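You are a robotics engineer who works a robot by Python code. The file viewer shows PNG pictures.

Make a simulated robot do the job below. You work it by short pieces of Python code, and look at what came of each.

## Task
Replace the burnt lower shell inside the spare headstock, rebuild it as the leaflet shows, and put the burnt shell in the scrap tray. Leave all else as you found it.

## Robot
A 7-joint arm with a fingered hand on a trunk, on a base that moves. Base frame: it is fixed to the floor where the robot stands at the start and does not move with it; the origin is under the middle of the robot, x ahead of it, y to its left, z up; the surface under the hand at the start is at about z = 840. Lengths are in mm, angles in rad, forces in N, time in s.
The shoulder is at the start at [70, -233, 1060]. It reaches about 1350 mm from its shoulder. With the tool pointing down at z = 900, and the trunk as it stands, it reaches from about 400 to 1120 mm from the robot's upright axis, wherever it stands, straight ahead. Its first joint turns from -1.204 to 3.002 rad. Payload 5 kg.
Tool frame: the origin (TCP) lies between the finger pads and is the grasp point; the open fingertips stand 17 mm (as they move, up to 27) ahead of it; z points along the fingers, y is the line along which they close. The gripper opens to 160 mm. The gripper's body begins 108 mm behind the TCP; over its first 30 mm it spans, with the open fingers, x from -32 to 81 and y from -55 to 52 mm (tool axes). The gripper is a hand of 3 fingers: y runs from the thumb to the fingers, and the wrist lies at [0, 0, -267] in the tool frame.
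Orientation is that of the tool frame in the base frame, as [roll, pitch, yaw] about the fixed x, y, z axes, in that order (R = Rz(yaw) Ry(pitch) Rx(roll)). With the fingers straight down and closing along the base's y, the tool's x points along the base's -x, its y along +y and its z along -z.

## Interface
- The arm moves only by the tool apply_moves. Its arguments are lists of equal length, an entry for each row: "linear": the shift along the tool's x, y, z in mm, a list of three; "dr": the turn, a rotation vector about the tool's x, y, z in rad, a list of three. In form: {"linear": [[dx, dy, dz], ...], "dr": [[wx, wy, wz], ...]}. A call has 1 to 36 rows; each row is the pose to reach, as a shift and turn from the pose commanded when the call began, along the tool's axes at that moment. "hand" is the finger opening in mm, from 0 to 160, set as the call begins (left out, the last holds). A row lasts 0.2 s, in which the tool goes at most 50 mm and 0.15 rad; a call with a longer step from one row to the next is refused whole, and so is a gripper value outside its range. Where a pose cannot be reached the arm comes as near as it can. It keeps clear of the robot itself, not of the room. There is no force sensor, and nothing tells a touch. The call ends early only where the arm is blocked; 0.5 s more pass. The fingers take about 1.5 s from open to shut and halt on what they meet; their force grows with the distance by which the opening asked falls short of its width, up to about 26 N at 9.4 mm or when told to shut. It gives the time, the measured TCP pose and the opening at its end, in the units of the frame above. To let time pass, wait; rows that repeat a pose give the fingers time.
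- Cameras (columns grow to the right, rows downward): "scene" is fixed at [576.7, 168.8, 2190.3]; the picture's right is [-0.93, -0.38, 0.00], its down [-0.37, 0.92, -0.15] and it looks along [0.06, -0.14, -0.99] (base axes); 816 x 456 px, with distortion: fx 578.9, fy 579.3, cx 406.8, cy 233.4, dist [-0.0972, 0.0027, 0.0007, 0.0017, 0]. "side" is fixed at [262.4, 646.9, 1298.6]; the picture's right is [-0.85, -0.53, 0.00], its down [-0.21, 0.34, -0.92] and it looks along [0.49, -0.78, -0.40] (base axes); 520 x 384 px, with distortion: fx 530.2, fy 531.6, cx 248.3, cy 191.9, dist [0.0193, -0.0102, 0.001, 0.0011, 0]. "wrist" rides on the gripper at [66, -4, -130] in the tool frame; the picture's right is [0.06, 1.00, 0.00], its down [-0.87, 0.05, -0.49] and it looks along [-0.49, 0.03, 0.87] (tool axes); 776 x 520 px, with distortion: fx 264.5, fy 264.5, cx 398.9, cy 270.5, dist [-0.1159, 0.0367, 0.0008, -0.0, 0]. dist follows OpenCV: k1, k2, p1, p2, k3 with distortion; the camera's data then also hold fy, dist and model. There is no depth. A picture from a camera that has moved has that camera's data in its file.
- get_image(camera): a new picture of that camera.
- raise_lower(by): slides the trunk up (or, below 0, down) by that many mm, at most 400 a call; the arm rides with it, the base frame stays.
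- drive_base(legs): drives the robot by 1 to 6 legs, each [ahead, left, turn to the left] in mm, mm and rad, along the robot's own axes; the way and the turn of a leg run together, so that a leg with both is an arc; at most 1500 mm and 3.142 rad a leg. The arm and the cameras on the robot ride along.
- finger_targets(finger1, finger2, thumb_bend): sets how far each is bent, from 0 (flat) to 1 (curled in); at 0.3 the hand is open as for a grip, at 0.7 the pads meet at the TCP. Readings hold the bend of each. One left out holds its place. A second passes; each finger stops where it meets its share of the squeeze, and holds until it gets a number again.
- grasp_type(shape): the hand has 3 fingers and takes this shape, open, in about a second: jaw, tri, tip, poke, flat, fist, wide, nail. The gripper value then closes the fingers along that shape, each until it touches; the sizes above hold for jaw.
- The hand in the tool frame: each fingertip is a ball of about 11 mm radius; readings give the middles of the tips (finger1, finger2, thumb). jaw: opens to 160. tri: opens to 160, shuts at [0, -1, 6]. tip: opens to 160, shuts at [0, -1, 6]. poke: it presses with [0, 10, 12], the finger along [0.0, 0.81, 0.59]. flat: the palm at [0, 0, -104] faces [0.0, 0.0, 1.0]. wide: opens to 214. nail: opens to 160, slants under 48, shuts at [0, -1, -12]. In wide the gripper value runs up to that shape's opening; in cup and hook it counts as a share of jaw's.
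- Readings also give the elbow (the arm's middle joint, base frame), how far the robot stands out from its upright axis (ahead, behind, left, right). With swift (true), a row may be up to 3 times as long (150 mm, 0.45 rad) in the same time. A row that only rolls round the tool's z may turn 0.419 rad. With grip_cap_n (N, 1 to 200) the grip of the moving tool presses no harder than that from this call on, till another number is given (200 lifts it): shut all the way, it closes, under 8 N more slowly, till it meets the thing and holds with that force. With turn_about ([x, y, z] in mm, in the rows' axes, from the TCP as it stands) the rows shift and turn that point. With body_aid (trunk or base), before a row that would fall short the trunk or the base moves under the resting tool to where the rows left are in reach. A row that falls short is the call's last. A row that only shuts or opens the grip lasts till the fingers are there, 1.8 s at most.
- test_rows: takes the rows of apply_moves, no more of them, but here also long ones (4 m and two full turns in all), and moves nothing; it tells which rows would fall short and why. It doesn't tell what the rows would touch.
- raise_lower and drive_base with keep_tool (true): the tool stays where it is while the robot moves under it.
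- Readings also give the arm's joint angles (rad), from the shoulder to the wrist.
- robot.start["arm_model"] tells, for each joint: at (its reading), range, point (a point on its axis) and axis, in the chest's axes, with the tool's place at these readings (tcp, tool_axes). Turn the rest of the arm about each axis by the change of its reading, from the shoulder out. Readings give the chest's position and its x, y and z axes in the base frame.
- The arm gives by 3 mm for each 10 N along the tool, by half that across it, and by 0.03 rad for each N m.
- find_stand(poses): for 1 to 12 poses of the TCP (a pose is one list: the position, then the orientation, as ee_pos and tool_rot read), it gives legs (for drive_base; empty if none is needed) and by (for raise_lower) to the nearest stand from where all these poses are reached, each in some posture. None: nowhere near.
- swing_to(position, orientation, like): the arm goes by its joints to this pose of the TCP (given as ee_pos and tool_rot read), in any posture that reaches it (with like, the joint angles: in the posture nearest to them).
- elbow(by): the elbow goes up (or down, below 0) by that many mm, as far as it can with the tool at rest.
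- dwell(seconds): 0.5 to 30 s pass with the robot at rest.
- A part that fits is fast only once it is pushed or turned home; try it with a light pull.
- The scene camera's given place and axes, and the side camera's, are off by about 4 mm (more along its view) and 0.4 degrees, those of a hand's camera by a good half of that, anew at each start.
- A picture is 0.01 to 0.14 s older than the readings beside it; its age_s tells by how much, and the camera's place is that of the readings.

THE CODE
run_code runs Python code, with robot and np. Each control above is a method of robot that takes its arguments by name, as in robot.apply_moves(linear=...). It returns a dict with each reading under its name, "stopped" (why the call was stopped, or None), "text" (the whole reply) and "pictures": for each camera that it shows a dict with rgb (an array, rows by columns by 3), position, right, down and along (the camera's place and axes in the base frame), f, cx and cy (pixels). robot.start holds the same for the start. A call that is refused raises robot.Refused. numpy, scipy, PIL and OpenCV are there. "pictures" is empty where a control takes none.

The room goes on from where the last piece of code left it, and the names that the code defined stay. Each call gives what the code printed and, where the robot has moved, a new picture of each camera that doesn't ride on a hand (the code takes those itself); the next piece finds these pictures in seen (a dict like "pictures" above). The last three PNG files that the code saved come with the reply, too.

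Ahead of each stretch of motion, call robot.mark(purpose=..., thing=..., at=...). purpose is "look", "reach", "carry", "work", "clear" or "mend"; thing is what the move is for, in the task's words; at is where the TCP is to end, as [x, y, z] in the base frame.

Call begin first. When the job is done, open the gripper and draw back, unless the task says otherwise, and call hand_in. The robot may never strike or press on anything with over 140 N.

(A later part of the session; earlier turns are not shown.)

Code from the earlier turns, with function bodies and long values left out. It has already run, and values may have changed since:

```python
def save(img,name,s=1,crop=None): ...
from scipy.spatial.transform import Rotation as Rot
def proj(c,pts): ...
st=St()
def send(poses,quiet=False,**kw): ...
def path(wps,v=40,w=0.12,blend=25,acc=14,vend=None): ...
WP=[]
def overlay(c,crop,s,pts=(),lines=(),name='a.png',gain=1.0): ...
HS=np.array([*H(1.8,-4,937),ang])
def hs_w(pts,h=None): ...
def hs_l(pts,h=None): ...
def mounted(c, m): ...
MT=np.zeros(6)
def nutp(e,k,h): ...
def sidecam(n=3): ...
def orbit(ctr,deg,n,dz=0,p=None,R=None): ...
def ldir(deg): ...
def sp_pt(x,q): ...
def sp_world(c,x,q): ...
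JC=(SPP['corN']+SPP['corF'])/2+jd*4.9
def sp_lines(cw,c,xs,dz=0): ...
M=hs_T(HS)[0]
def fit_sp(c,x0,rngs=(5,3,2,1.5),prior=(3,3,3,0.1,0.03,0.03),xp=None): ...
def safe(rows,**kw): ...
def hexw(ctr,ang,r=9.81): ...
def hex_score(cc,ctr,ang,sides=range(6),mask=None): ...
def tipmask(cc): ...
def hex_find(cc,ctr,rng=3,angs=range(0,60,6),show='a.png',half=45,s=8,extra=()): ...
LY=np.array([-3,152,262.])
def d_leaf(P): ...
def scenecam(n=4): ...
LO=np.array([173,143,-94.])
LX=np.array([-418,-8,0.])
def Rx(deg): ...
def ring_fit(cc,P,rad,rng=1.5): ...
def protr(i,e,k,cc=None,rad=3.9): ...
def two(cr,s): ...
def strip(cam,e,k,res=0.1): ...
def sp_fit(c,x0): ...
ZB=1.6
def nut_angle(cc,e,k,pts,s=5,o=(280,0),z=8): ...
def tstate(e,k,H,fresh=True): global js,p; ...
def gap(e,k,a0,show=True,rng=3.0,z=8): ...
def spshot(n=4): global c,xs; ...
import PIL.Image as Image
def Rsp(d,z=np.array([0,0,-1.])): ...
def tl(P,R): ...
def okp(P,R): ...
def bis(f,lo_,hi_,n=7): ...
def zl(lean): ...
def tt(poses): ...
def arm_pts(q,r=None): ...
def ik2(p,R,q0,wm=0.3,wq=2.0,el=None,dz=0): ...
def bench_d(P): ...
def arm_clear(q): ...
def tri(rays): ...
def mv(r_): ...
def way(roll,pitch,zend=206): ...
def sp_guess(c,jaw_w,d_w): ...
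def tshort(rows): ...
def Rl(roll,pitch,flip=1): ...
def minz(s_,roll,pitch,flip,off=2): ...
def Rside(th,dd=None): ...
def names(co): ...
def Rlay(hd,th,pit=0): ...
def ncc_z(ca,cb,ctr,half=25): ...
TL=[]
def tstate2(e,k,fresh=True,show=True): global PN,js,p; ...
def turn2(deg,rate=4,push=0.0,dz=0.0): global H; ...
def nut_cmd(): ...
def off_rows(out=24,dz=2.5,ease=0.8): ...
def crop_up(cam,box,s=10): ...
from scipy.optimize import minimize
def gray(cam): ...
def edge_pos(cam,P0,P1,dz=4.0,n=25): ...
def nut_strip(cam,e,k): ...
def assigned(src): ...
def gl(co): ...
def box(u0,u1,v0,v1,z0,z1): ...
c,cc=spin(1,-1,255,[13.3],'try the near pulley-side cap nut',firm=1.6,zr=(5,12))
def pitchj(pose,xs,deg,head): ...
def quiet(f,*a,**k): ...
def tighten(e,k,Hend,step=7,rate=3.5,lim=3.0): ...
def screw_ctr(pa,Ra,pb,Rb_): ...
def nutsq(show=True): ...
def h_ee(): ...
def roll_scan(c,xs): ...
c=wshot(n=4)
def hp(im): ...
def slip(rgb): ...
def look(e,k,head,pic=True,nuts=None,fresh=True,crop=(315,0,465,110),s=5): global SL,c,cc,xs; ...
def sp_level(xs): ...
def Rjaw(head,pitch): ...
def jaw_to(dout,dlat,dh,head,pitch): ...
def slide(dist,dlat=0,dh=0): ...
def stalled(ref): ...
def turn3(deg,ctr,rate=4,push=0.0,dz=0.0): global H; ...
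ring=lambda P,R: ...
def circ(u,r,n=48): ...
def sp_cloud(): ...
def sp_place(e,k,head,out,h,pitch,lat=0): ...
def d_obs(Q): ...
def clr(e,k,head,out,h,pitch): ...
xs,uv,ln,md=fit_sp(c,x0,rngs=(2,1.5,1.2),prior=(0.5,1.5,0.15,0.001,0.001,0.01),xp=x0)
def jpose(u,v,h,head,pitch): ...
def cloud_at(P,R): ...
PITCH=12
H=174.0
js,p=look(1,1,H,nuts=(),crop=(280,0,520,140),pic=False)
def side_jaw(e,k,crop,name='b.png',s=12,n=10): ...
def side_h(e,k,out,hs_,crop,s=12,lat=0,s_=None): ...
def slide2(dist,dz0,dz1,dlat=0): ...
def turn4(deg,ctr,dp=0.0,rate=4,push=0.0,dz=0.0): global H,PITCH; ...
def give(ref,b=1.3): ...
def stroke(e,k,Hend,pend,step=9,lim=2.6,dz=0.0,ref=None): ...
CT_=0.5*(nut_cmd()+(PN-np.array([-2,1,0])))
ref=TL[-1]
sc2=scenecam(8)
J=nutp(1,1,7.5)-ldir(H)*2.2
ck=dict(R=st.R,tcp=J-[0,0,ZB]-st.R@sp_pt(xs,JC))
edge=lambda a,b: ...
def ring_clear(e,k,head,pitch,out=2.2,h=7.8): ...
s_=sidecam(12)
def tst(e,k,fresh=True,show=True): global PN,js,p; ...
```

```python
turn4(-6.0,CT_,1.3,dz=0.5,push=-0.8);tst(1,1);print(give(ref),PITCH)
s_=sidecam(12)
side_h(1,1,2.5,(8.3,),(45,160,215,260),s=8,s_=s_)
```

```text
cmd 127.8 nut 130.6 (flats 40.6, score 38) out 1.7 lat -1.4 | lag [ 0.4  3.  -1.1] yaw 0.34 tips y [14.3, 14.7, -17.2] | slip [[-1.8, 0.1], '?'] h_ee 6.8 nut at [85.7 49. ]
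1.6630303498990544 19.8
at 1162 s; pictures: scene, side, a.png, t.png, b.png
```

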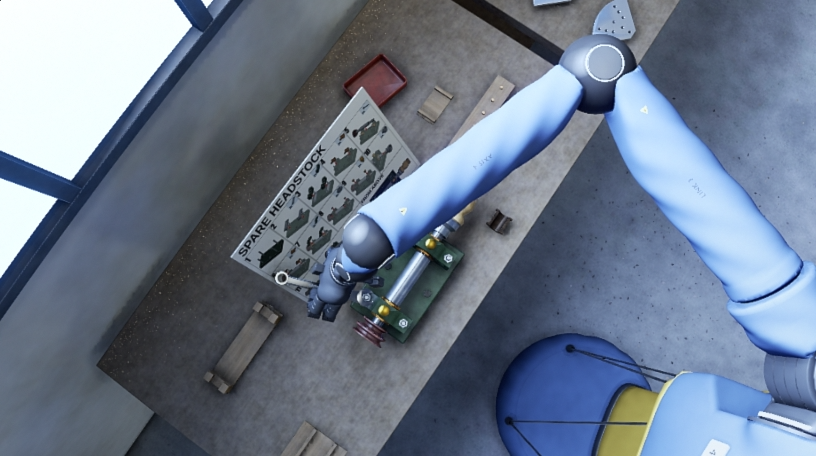

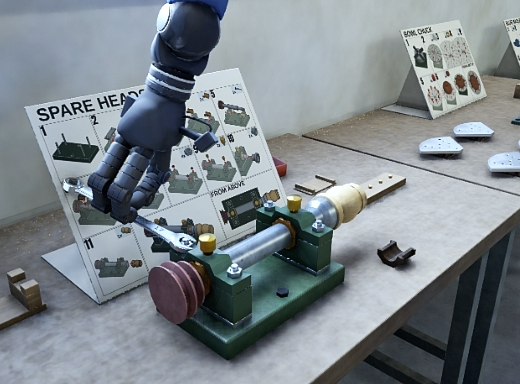

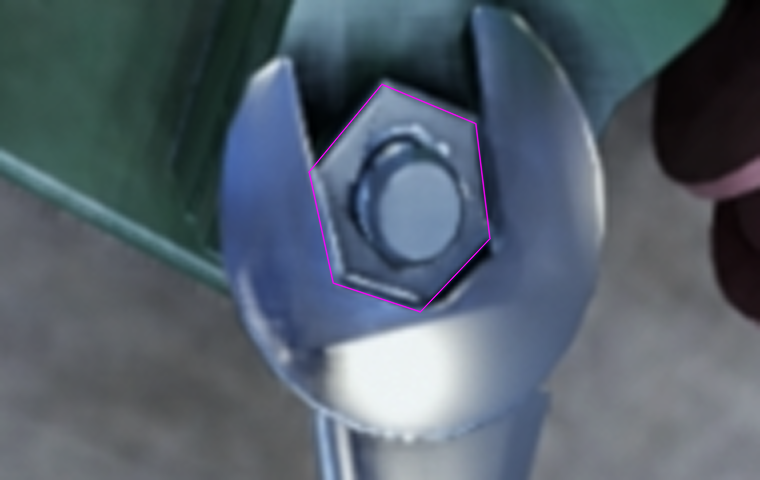

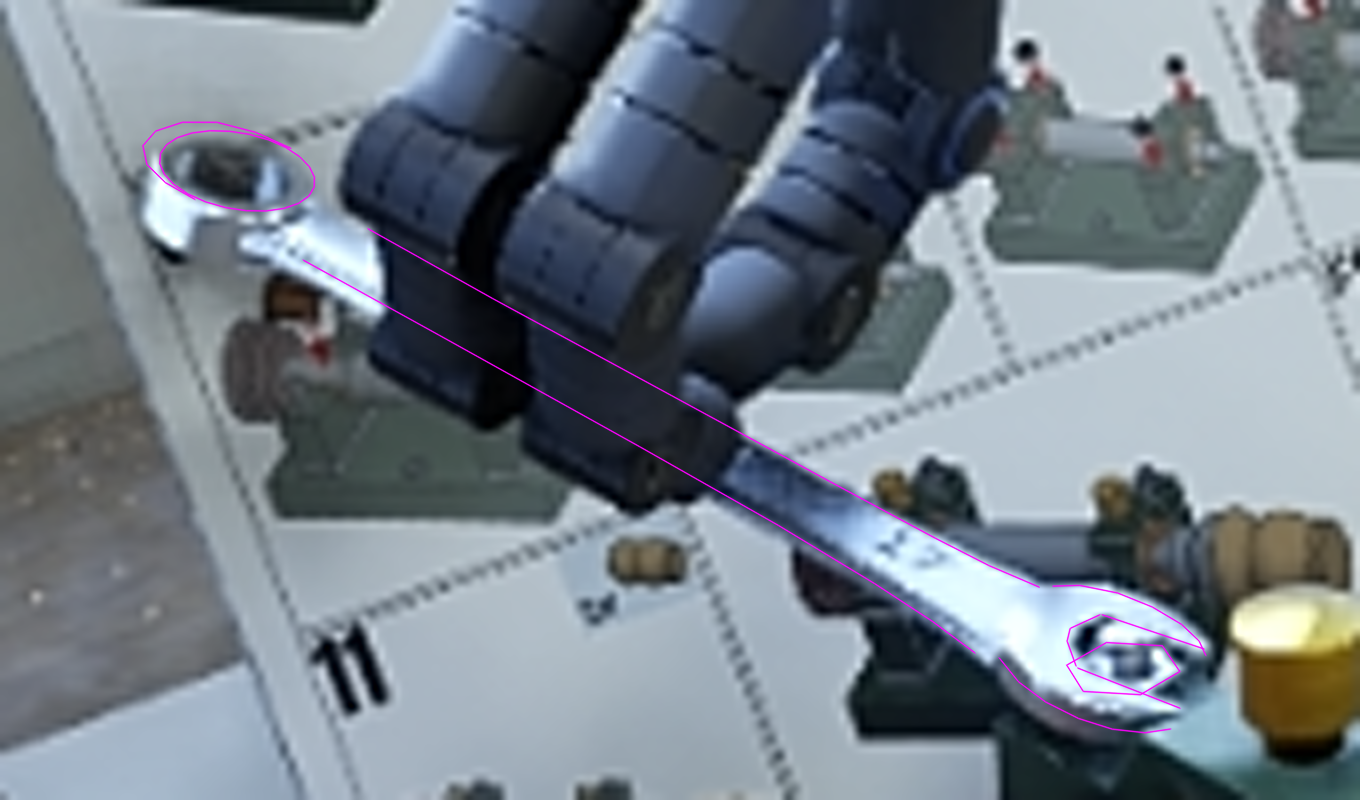

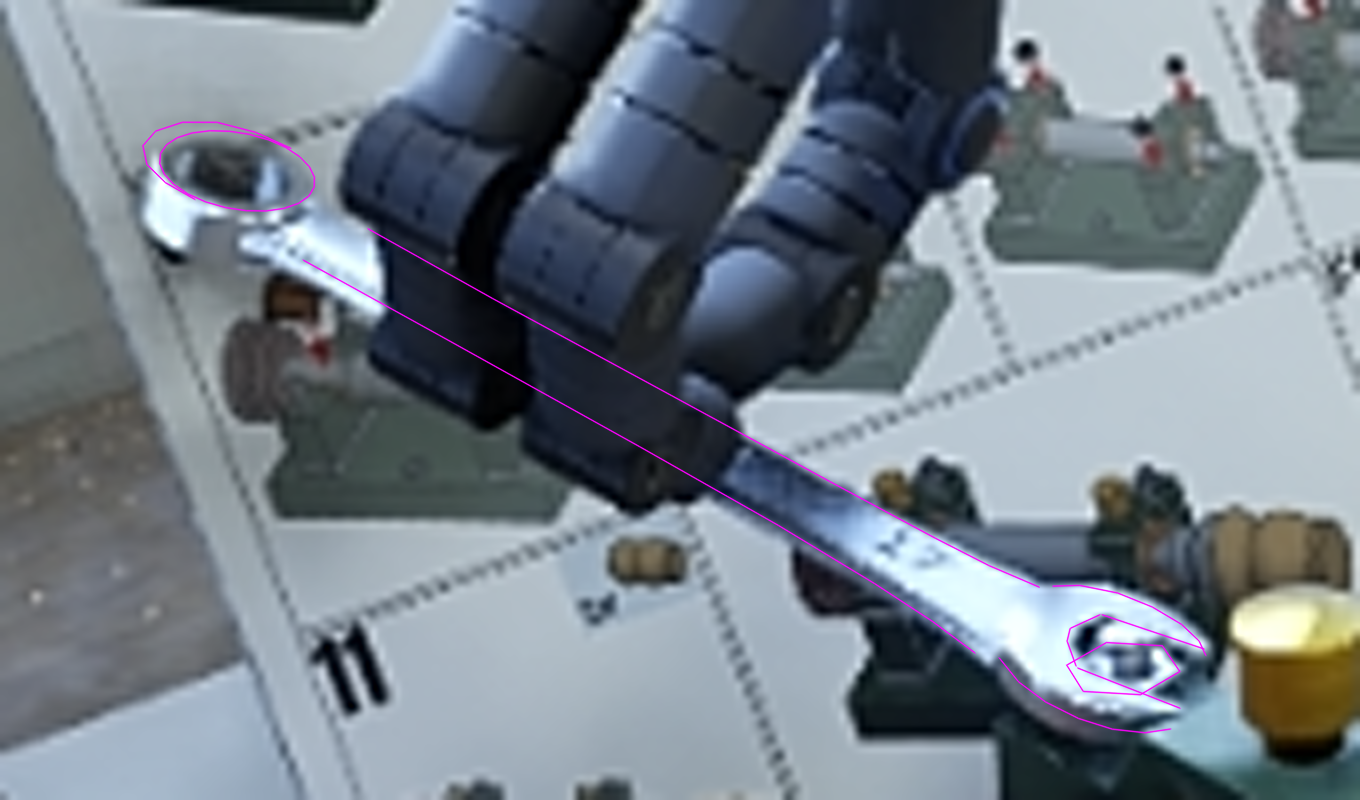

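```python
rows=[orbit(CT_,a_,1)[0] for a_ in(1.2,2.2)];P,R=rows[-1]
rows+=[(P-ldir(130)*k_+[0,0,z_],R) for k_,z_ in((0.6,1),(1.2,3),(1.6,5))]
robot.mark(purpose='work',thing='reset the spanner on the far pulley-side cap nut',at=rows[-1][0].tolist())
r=safe(rows,quiet=True);H+=2.2
js,p=nutsq();print(SL,h_ee())
side_h(1,1,3.8,(13.3,),(45,160,215,260),s=8)
```

```text
xs [96.6 -4.1  1.5] [ 9.5 -0.  -1.2] jaw [ 4.  -2.4 11.  -0.2] tips [[14.6, 15.4, -9.9], [-14.0, 14.7, -11.6], [-0.5, -17.2, -11.7]] 6.1 ee z 44.0
[(np.float64(-1.7), np.float64(-0.2), 0.49), (np.float64(-0.1), np.float64(-11.3), 0.3)] 11.238503545550634
at 1165 s; pictures: scene, side, a.png, t.png, b.png
```

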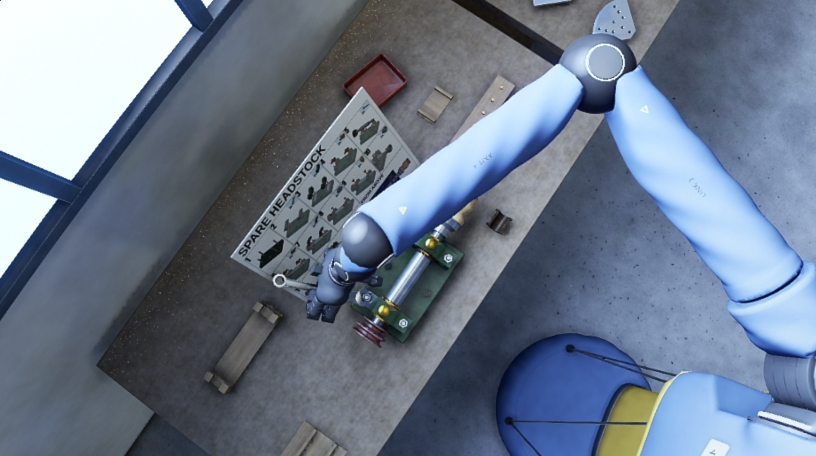

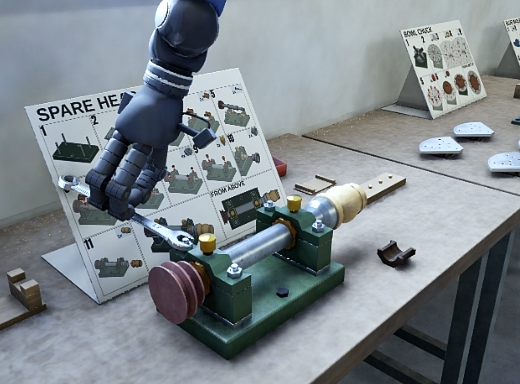

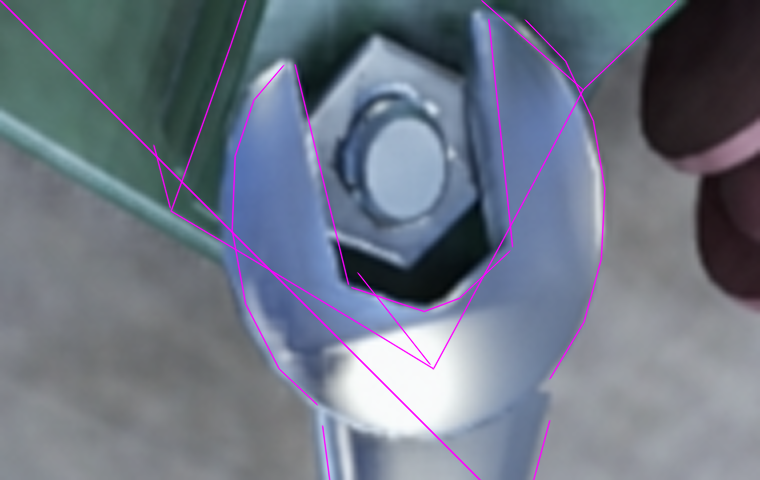

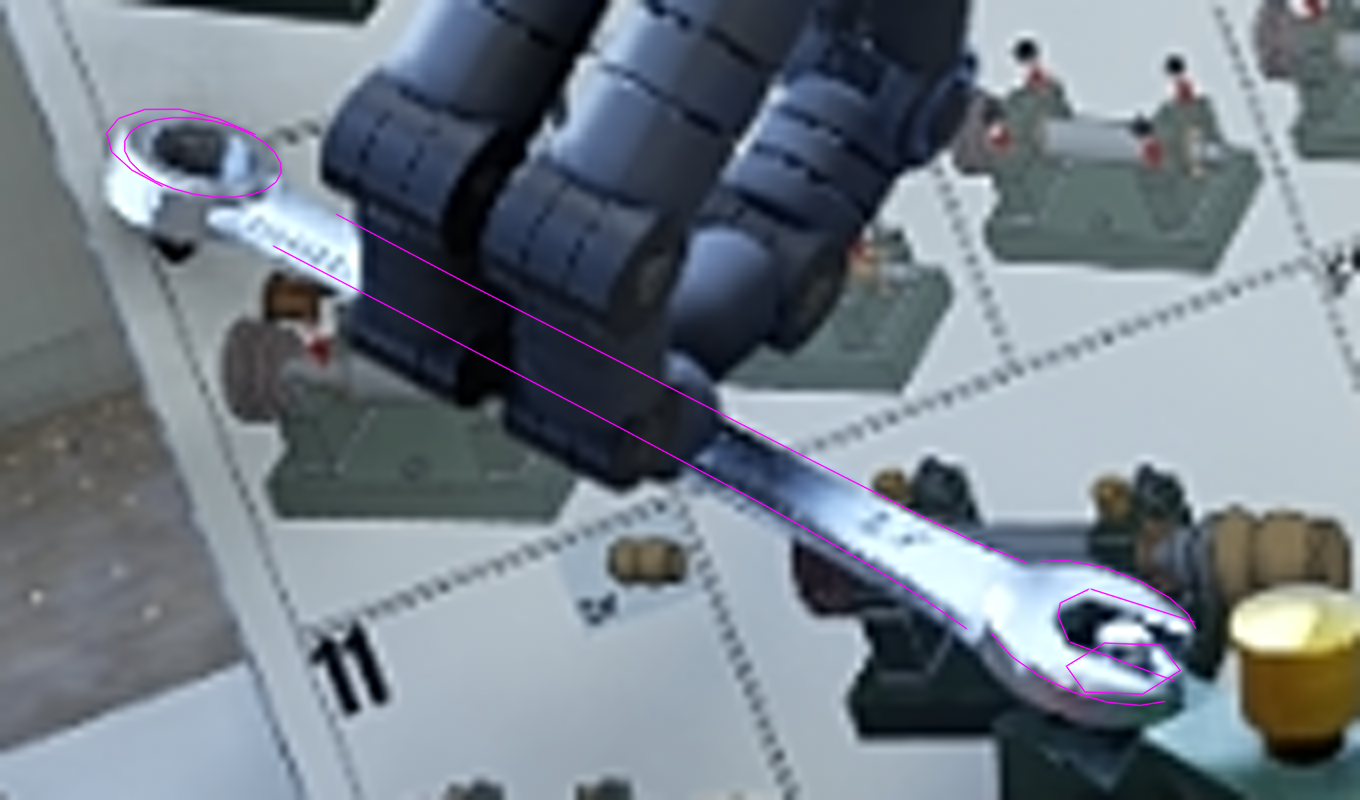

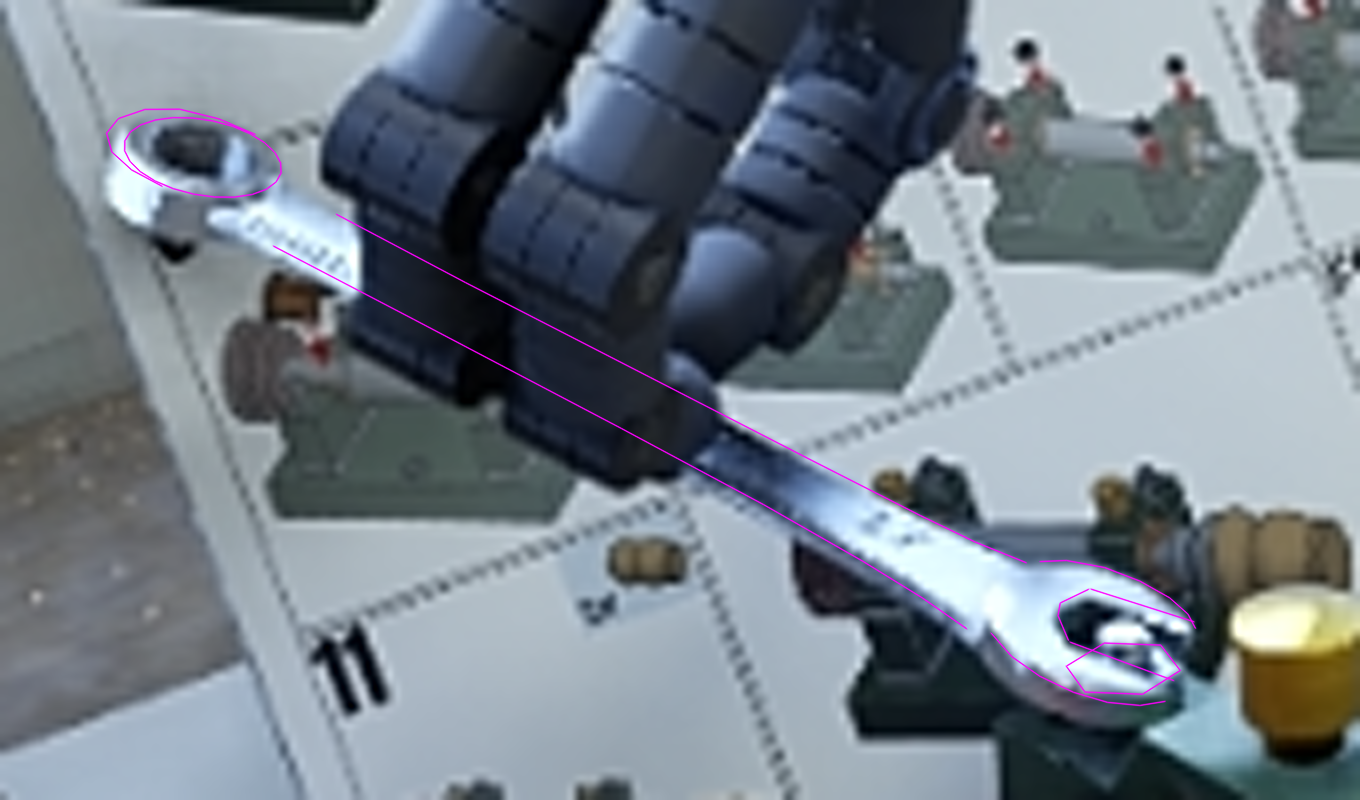

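```python
def jcmd(): return st.p+st.R@sp_pt(xs,JC)
def jpolar(ctr,head,out,z,pitch,lat=0):
    R=Rjaw(head,pitch);J=np.array([ctr[0],ctr[1],HS[2]+z])-ldir(head)*out+ldir(head+90)*lat;return J-R@sp_pt(xs,JC),R
def swing_back(ctr,Hn,pn,out=22,z=20,zup=19):
    global H,PITCH
    J=jcmd();z0=J[2]-HS[2];d=J-ctr;o0=-d@ldir(H);l0=d@ldir(H+90);rows=[]
    for dz_ in(0.3,0.7): rows.append((st.p+[0,0,(zup-z0)*dz_]-ldir(H)*dz_,st.R))
    n=int(np.ceil(abs(Hn-H)/6.5));w=np.array([min(1,0.35+0.3*i,0.3+0.3*(n+1-i)) for i in range(n+2)]);s=np.cumsum(w)/w.sum()
    for a in s: rows.append(jpolar(ctr,H+(Hn-H)*a,o0+1+(out-o0-1)*min(1,a*1.3),zup+(z-zup)*a,PITCH+(pn-PITCH)*a,l0*(1-a)))
    print([(round(min(d_['hump'],d_['pul1'],d_['oil'])+4),round(d_['leaf'])) for d_ in(d_obs(cloud_at(*x)) for x in rows)])
    r=safe(rows,quiet=True);H,PITCH=Hn,pn
NPF=hs_w([84.4,48.4,0])
robot.mark(purpose='work',thing='reset the spanner on the far pulley-side cap nut',at=jpolar(NPF,190.6,22,20,16)[0].tolist())
swing_back(NPF,190.6,16,out=22,z=24)
js,p=look(1,1,H,nuts=(),crop=(280,0,520,140),pic=False)
x0=xs.copy();xs,uv,ln,md=fit_sp(c,x0,rngs=(3,2,1.2),prior=(1,2,0.15,0.001,0.001,0.02),xp=x0);print(xs[:3],np.degrees(xs[3:]),md,roll_scan(c,xs))
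print('ee z',st.last['ee_pos'][2]-HS[2],h_ee())
g=gap(1,1,41)
side_h(1,1,22,(28.5,),(20,205,215,275),s=7)
```

```text
[(9, 8), (12, 10), (14, 13), (15, 18), (16, 32), (16, 50), (16, 69), (15, 88), (14, 101), (13, 113), (13, 119), (12, 121), (11, 123), (11, 123)]
spanner in hand [96.45 -4.2   1.49] [ 9.5  -0.01 -1.41] 0.3 248 slip px [(np.float64(-2.4), np.float64(-0.2), 0.37), (np.float64(-0.9), np.float64(-0.3), 0.48)]
  fit: tcp shift [-2.77  0.66  0.23] rot [-2.12 -0.41  1.39] n 106 md 0.16
jaw: out, lateral, height, angle [20.87 -0.5  28.28  0.37]
[96.66 -4.74  1.47] [ 9.5  -0.02 -1.71] 0.3193320022874652 [(-6, np.float64(0.409), 299, np.float64(4.7)), (0, np.float64(0.293), 304, np.float64(4.8)), (4, np.float64(0.363), 313, np.float64(3.6)), (8, np.float64(0.399), 323, np.float64(1.6)), (12, np.float64(0.356), 331, np.float64(-0.2)), (16, np.float64(0.333), 326, np.float64(-2.0)), (22, np.float64(0.34), 295, np.float64(-0.5))]
ee z 52.354076806148214 26.158768942276858
  nut flats 46.3 (score 20, off [ 1.8 -0.9]) -> jaw heading wanted 196.3; out, lat, h, angle [21.39  2.38 27.74 -5.06] ee z 52.4
at 1169 s; pictures: scene, side, a.png, t.png, b.png
```

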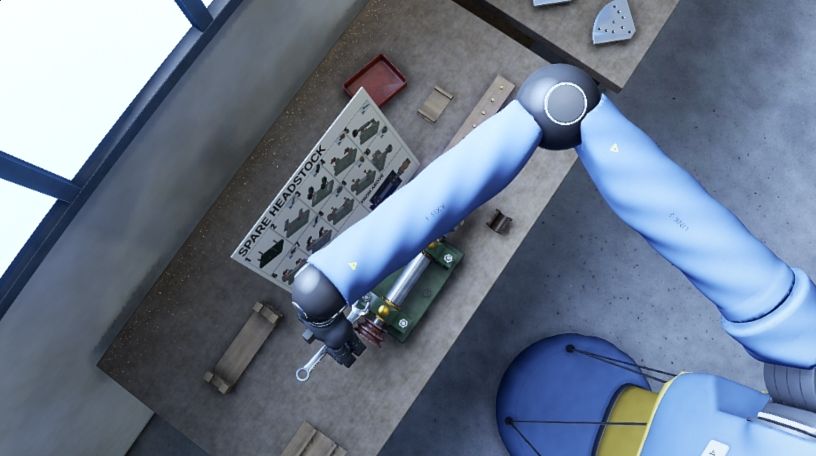

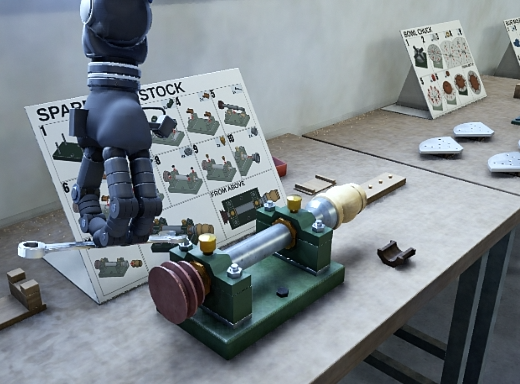

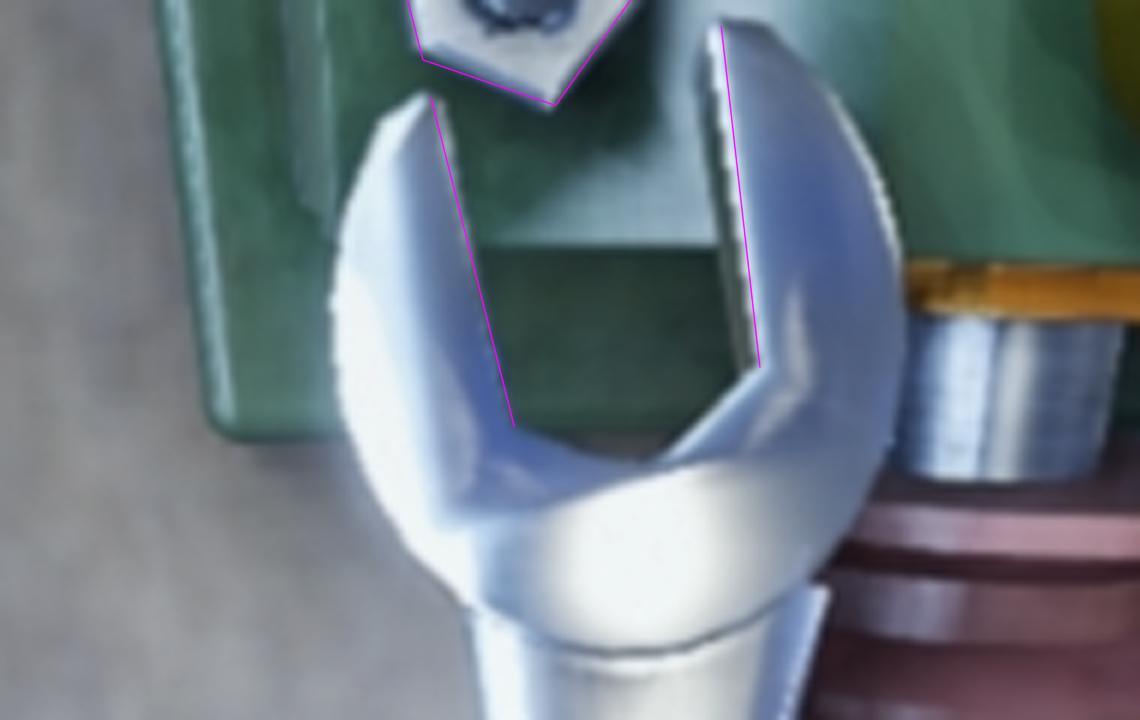

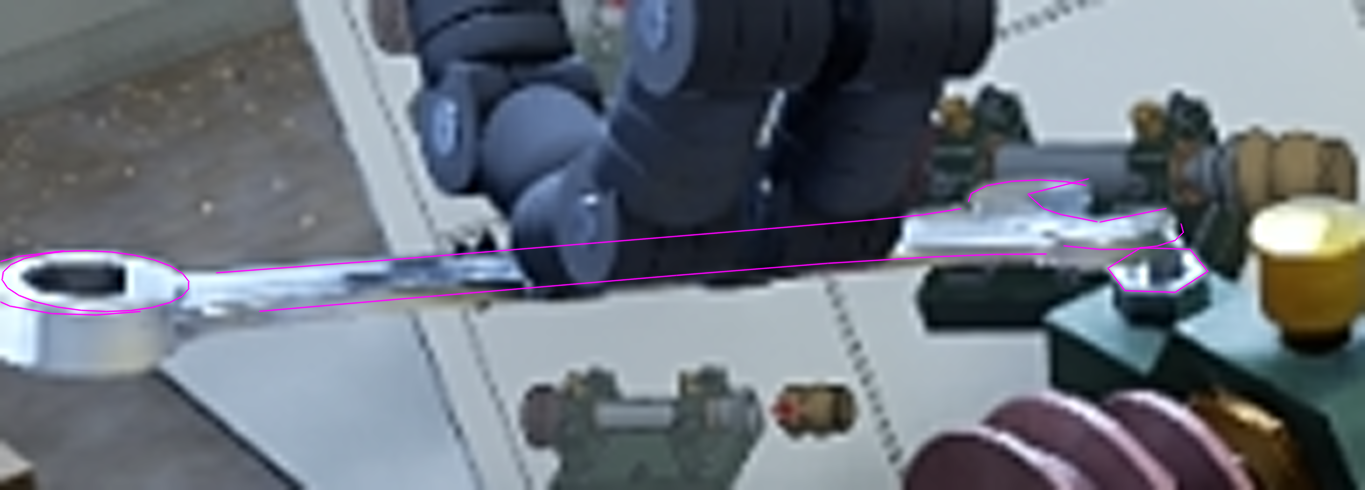

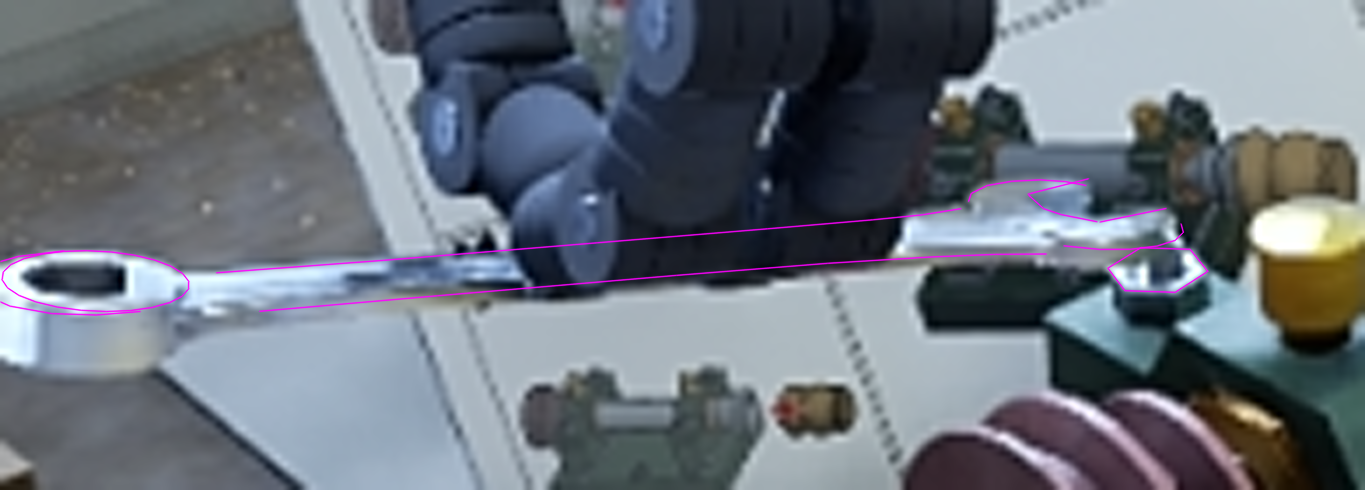

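```python
cw=mounted(WP[-2],MT);cw['polys']=WP[-2].get('polys')
P,a,s2=hex_find(cw,nutp(1,1,8),rng=3,show='b.png',angs=range(0,60,4));print(a,s2,hs_l(P))
ims=[]
for a_ in(40,43,46):
    def f_(x):
        return -hex_score(cc,nutp(1,1,8)+M[:,0]*x[0]+M[:,1]*x[1],a_+30,mask=tipmask(cc))
    r_=min((minimize(f_,[u,v],method='Nelder-Mead',options=dict(initial_simplex=np.array([[u,v],[u+.5,v],[u,v+.5]]))) for u in(-1,0,1) for v in(-1,0,1)),key=lambda r:r.fun)
    print(a_,r_.x,r_.fun)
    overlay(cc,(360,0,420,25),14,lines=[proj(cc,hexw(nutp(1,1,8)+M[:,0]*r_.x[0]+M[:,1]*r_.x[1],a_+30))],name='t.png');ims.append(np.array(Image.open('t.png')))
Image.fromarray(np.vstack(ims)).save('a.png')
```

```text
41.682190919798444 41.67118469539955 [85.67 48.68  8.  ]
40 [-1.16 -0.32] -19.670239732123292
43 [-1.15 -0.21] -20.605511767737635
46 [-1.16 -0.16] -20.350759992992757
at 1169 s; pictures: b.png, t.png, a.png
```

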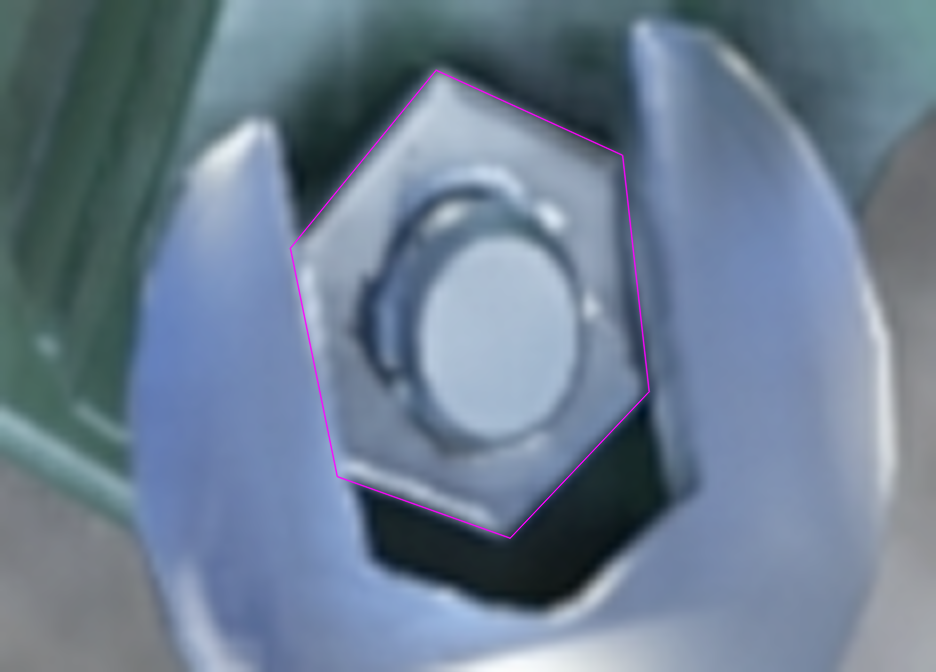

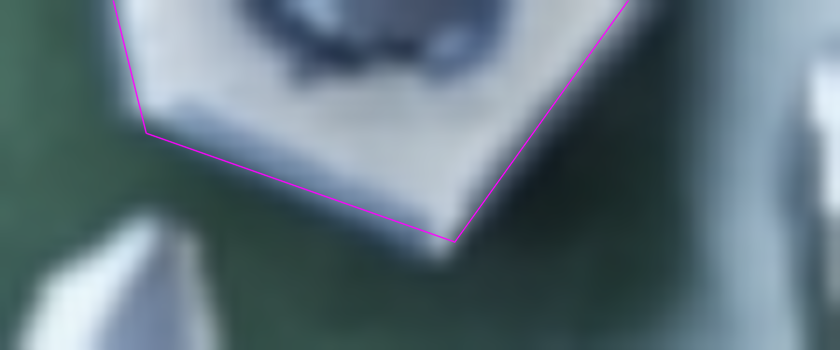

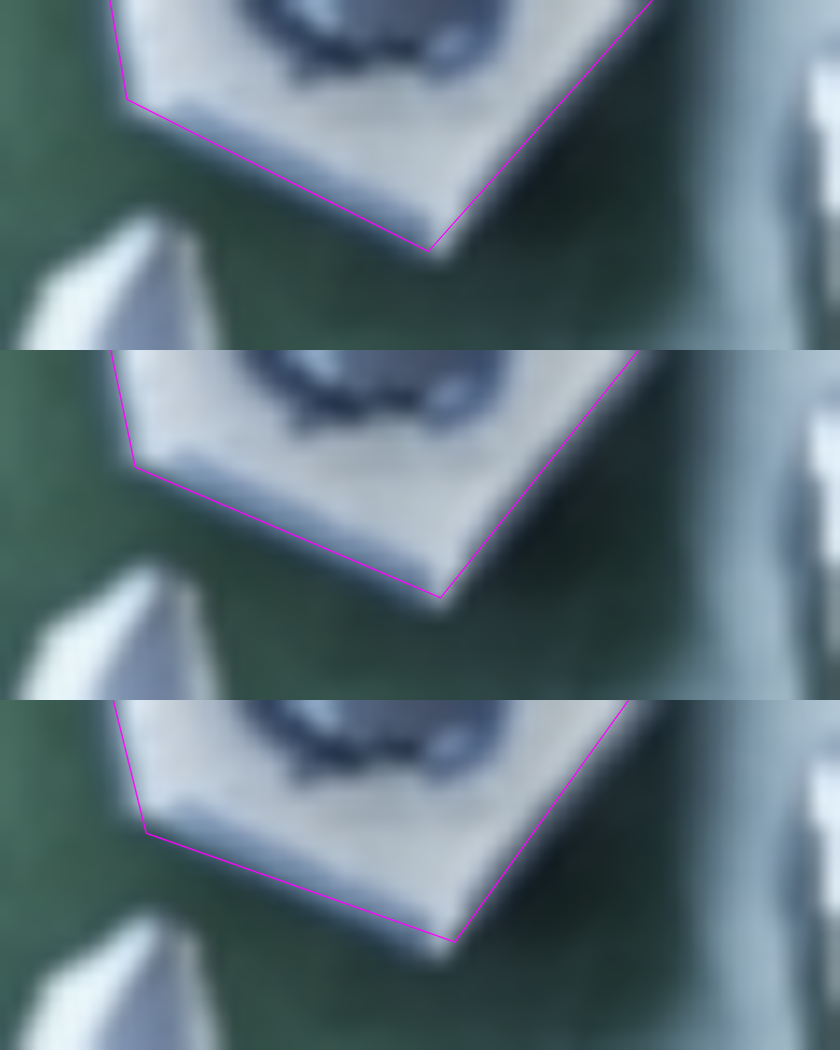

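```python
XS0=xs.copy();REF=c['rgb'].copy()
for o_,h_ in((21.5,13.6),(19,13.2),(15,12.2),(11,11),(7,9.6),(2.3,8.0)): print(o_,h_,clr(1,1,191,o_,h_,16))
t1=jaw_to(0,-0.3,13.5-28.5,H,PITCH)
robot.mark(purpose='work',thing='spanner on the far pulley-side cap nut',at=t1[0].tolist())
r=safe(path([(t1[0]+[0,0,6],t1[1],7),(t1[0],t1[1],4)],v=7,w=0.05,acc=5,blend=3),quiet=True)
js,p=look(1,1,H,nuts=(),crop=(280,0,520,140),pic=False)
print('ee z',st.last['ee_pos'][2]-HS[2],h_ee())
g=gap(1,1,41)
side_h(1,1,21.4,(12.5,14.5),(120,232,215,262),s=14)
```

```text
21.5 13.6 {'hump': 0.5, 'flat': 6.4, 'pul': 5.9, 'pul1': 2.3, 'oil': 17.5, 'leaf': 118.3, 'studPf': 7.1}
19 13.2 {'hump': 0.4, 'flat': 6.0, 'pul': 6.7, 'pul1': 3.5, 'oil': 17.0, 'leaf': 117.6, 'studPf': 5.8}
15 12.2 {'hump': 0.5, 'flat': 5.0, 'pul': 7.7, 'pul1': 4.5, 'oil': 16.6, 'leaf': 116.4, 'studPf': 4.6}
11 11 {'hump': 0.4, 'flat': 3.8, 'pul': 9.5, 'pul1': 5.4, 'oil': 16.2, 'leaf': 115.1, 'studPf': 4.6}
7 9.6 {'hump': 0.2, 'flat': 2.4, 'pul': 10.0, 'pul1': 6.1, 'oil': 16.2, 'leaf': 113.6, 'studPf': 4.3}
2.3 8.0 {'hump': 0.0, 'flat': 0.8, 'pul': 10.9, 'pul1': 7.1, 'oil': 16.6, 'leaf': 112.0, 'studPf': 4.0}
spanner in hand [96.68 -4.8   1.44] [ 9.5  -0.03 -1.74] 0.35 296 slip px [(np.float64(-0.0), np.float64(-0.0), 0.99), (np.float64(0.0), np.float64(-0.0), 0.99)]
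  fit: tcp shift [-1.1  -0.23  0.97] rot [-0.02  1.15  3.96] n 114 md 0.17
jaw: out, lateral, height, angle [20.78 -0.15 12.7   0.23]
ee z 37.95407680614824 11.57227596541893
  nut flats 44.3 (score 18, off [0.2 0.1]) -> jaw heading wanted 194.3; out, lat, h, angle [21.73  1.21 11.7  -3.64] ee z 38.0
at 1170 s; pictures: scene, side, a.png, t.png, b.png
```

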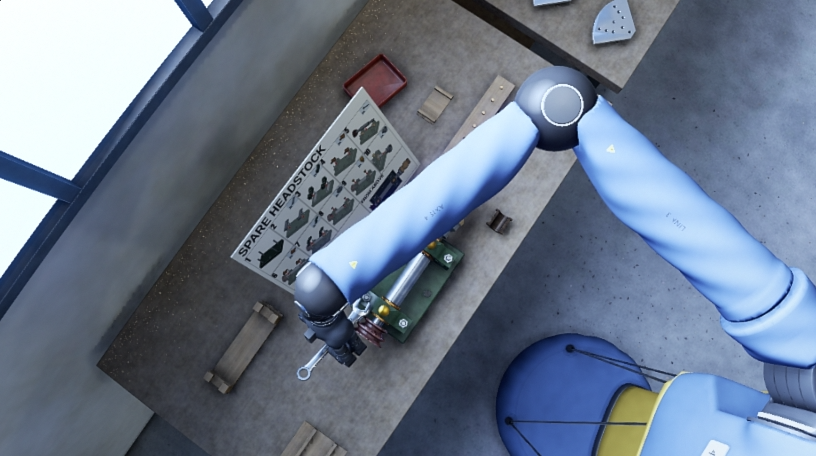

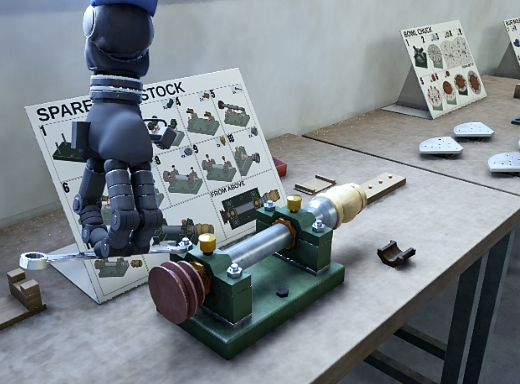

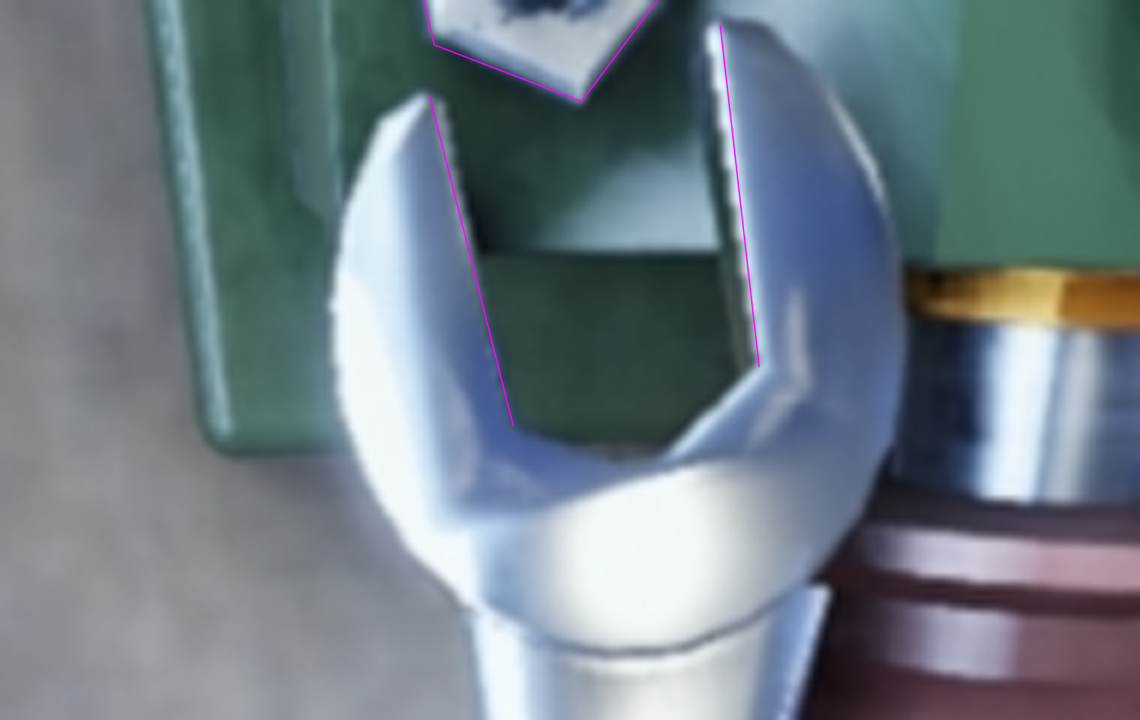

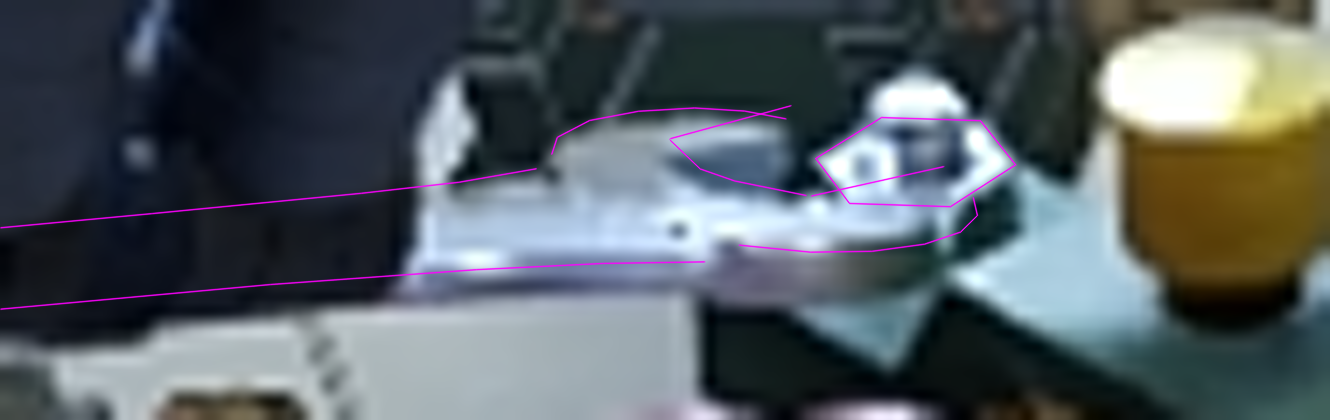

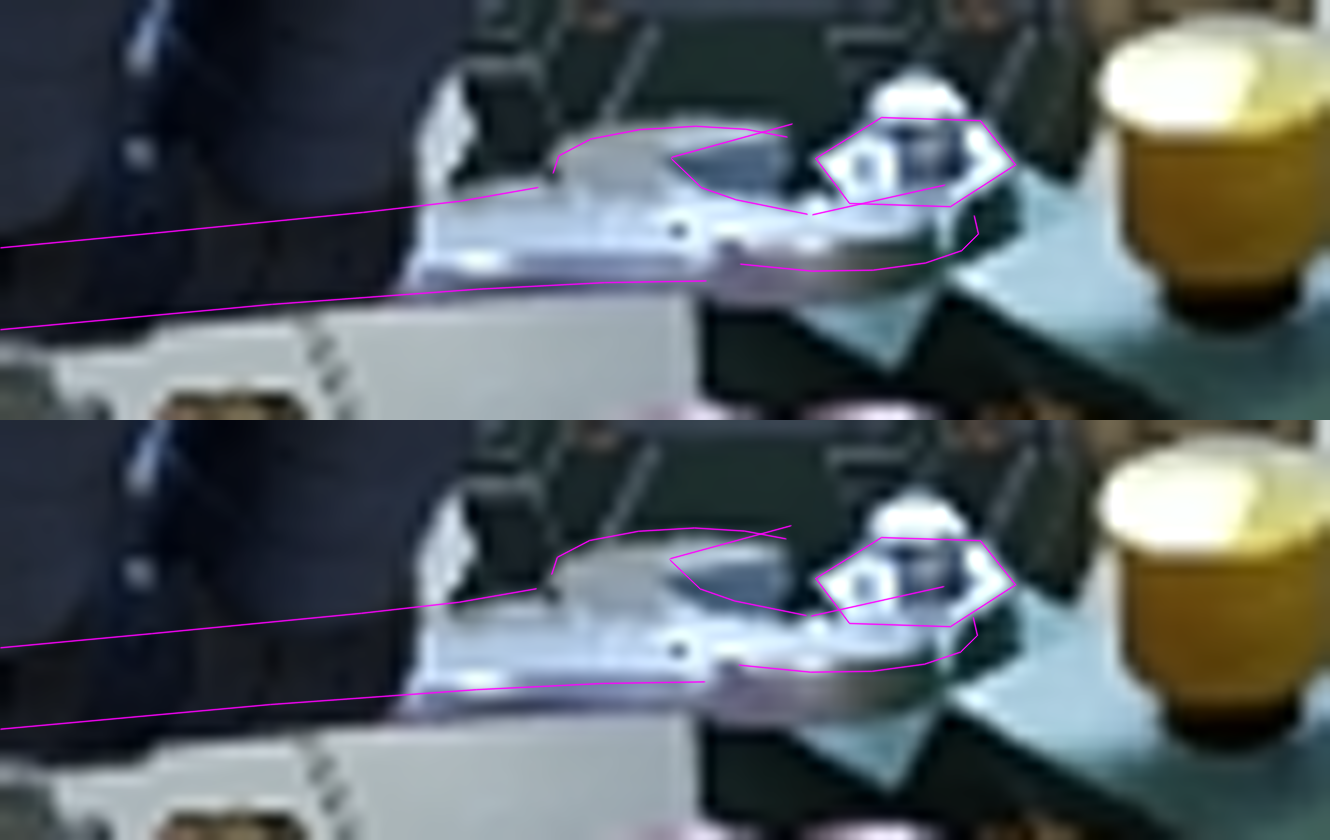

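```python
def slide3(dist,dz,dlat=0):
    p0=st.p.copy();ax=ldir(H);rows=[]
    for s in(0.06,0.17,0.3,0.45,0.6,0.76,0.9,1):
        rows.append((p0+ax*dist*s+ldir(H+90)*dlat*min(1,s*6)+[0,0,-dz*(0.6*s+0.4*s*s)],st.R))
    return send(rows,quiet=True)
slide3(19.2,5.0,0.1)
o_,l_=tst(1,1)
side_h(1,1,2.3,(8,),(120,232,215,262),s=14)
```

```text
cmd 190.6 nut 190.2 (flats 40.2, score 43) out 2.5 lat 0.1 | lag [-2.   2.1 -1.7] yaw -0.06 tips y [15.5, 14.7, -17.2] | slip [[0.4, -0.1], [0.1, -0.0]] h_ee 6.6 nut at [86.2 46.9]
at 1174 s; pictures: scene, side, a.png, t.png, b.png
```

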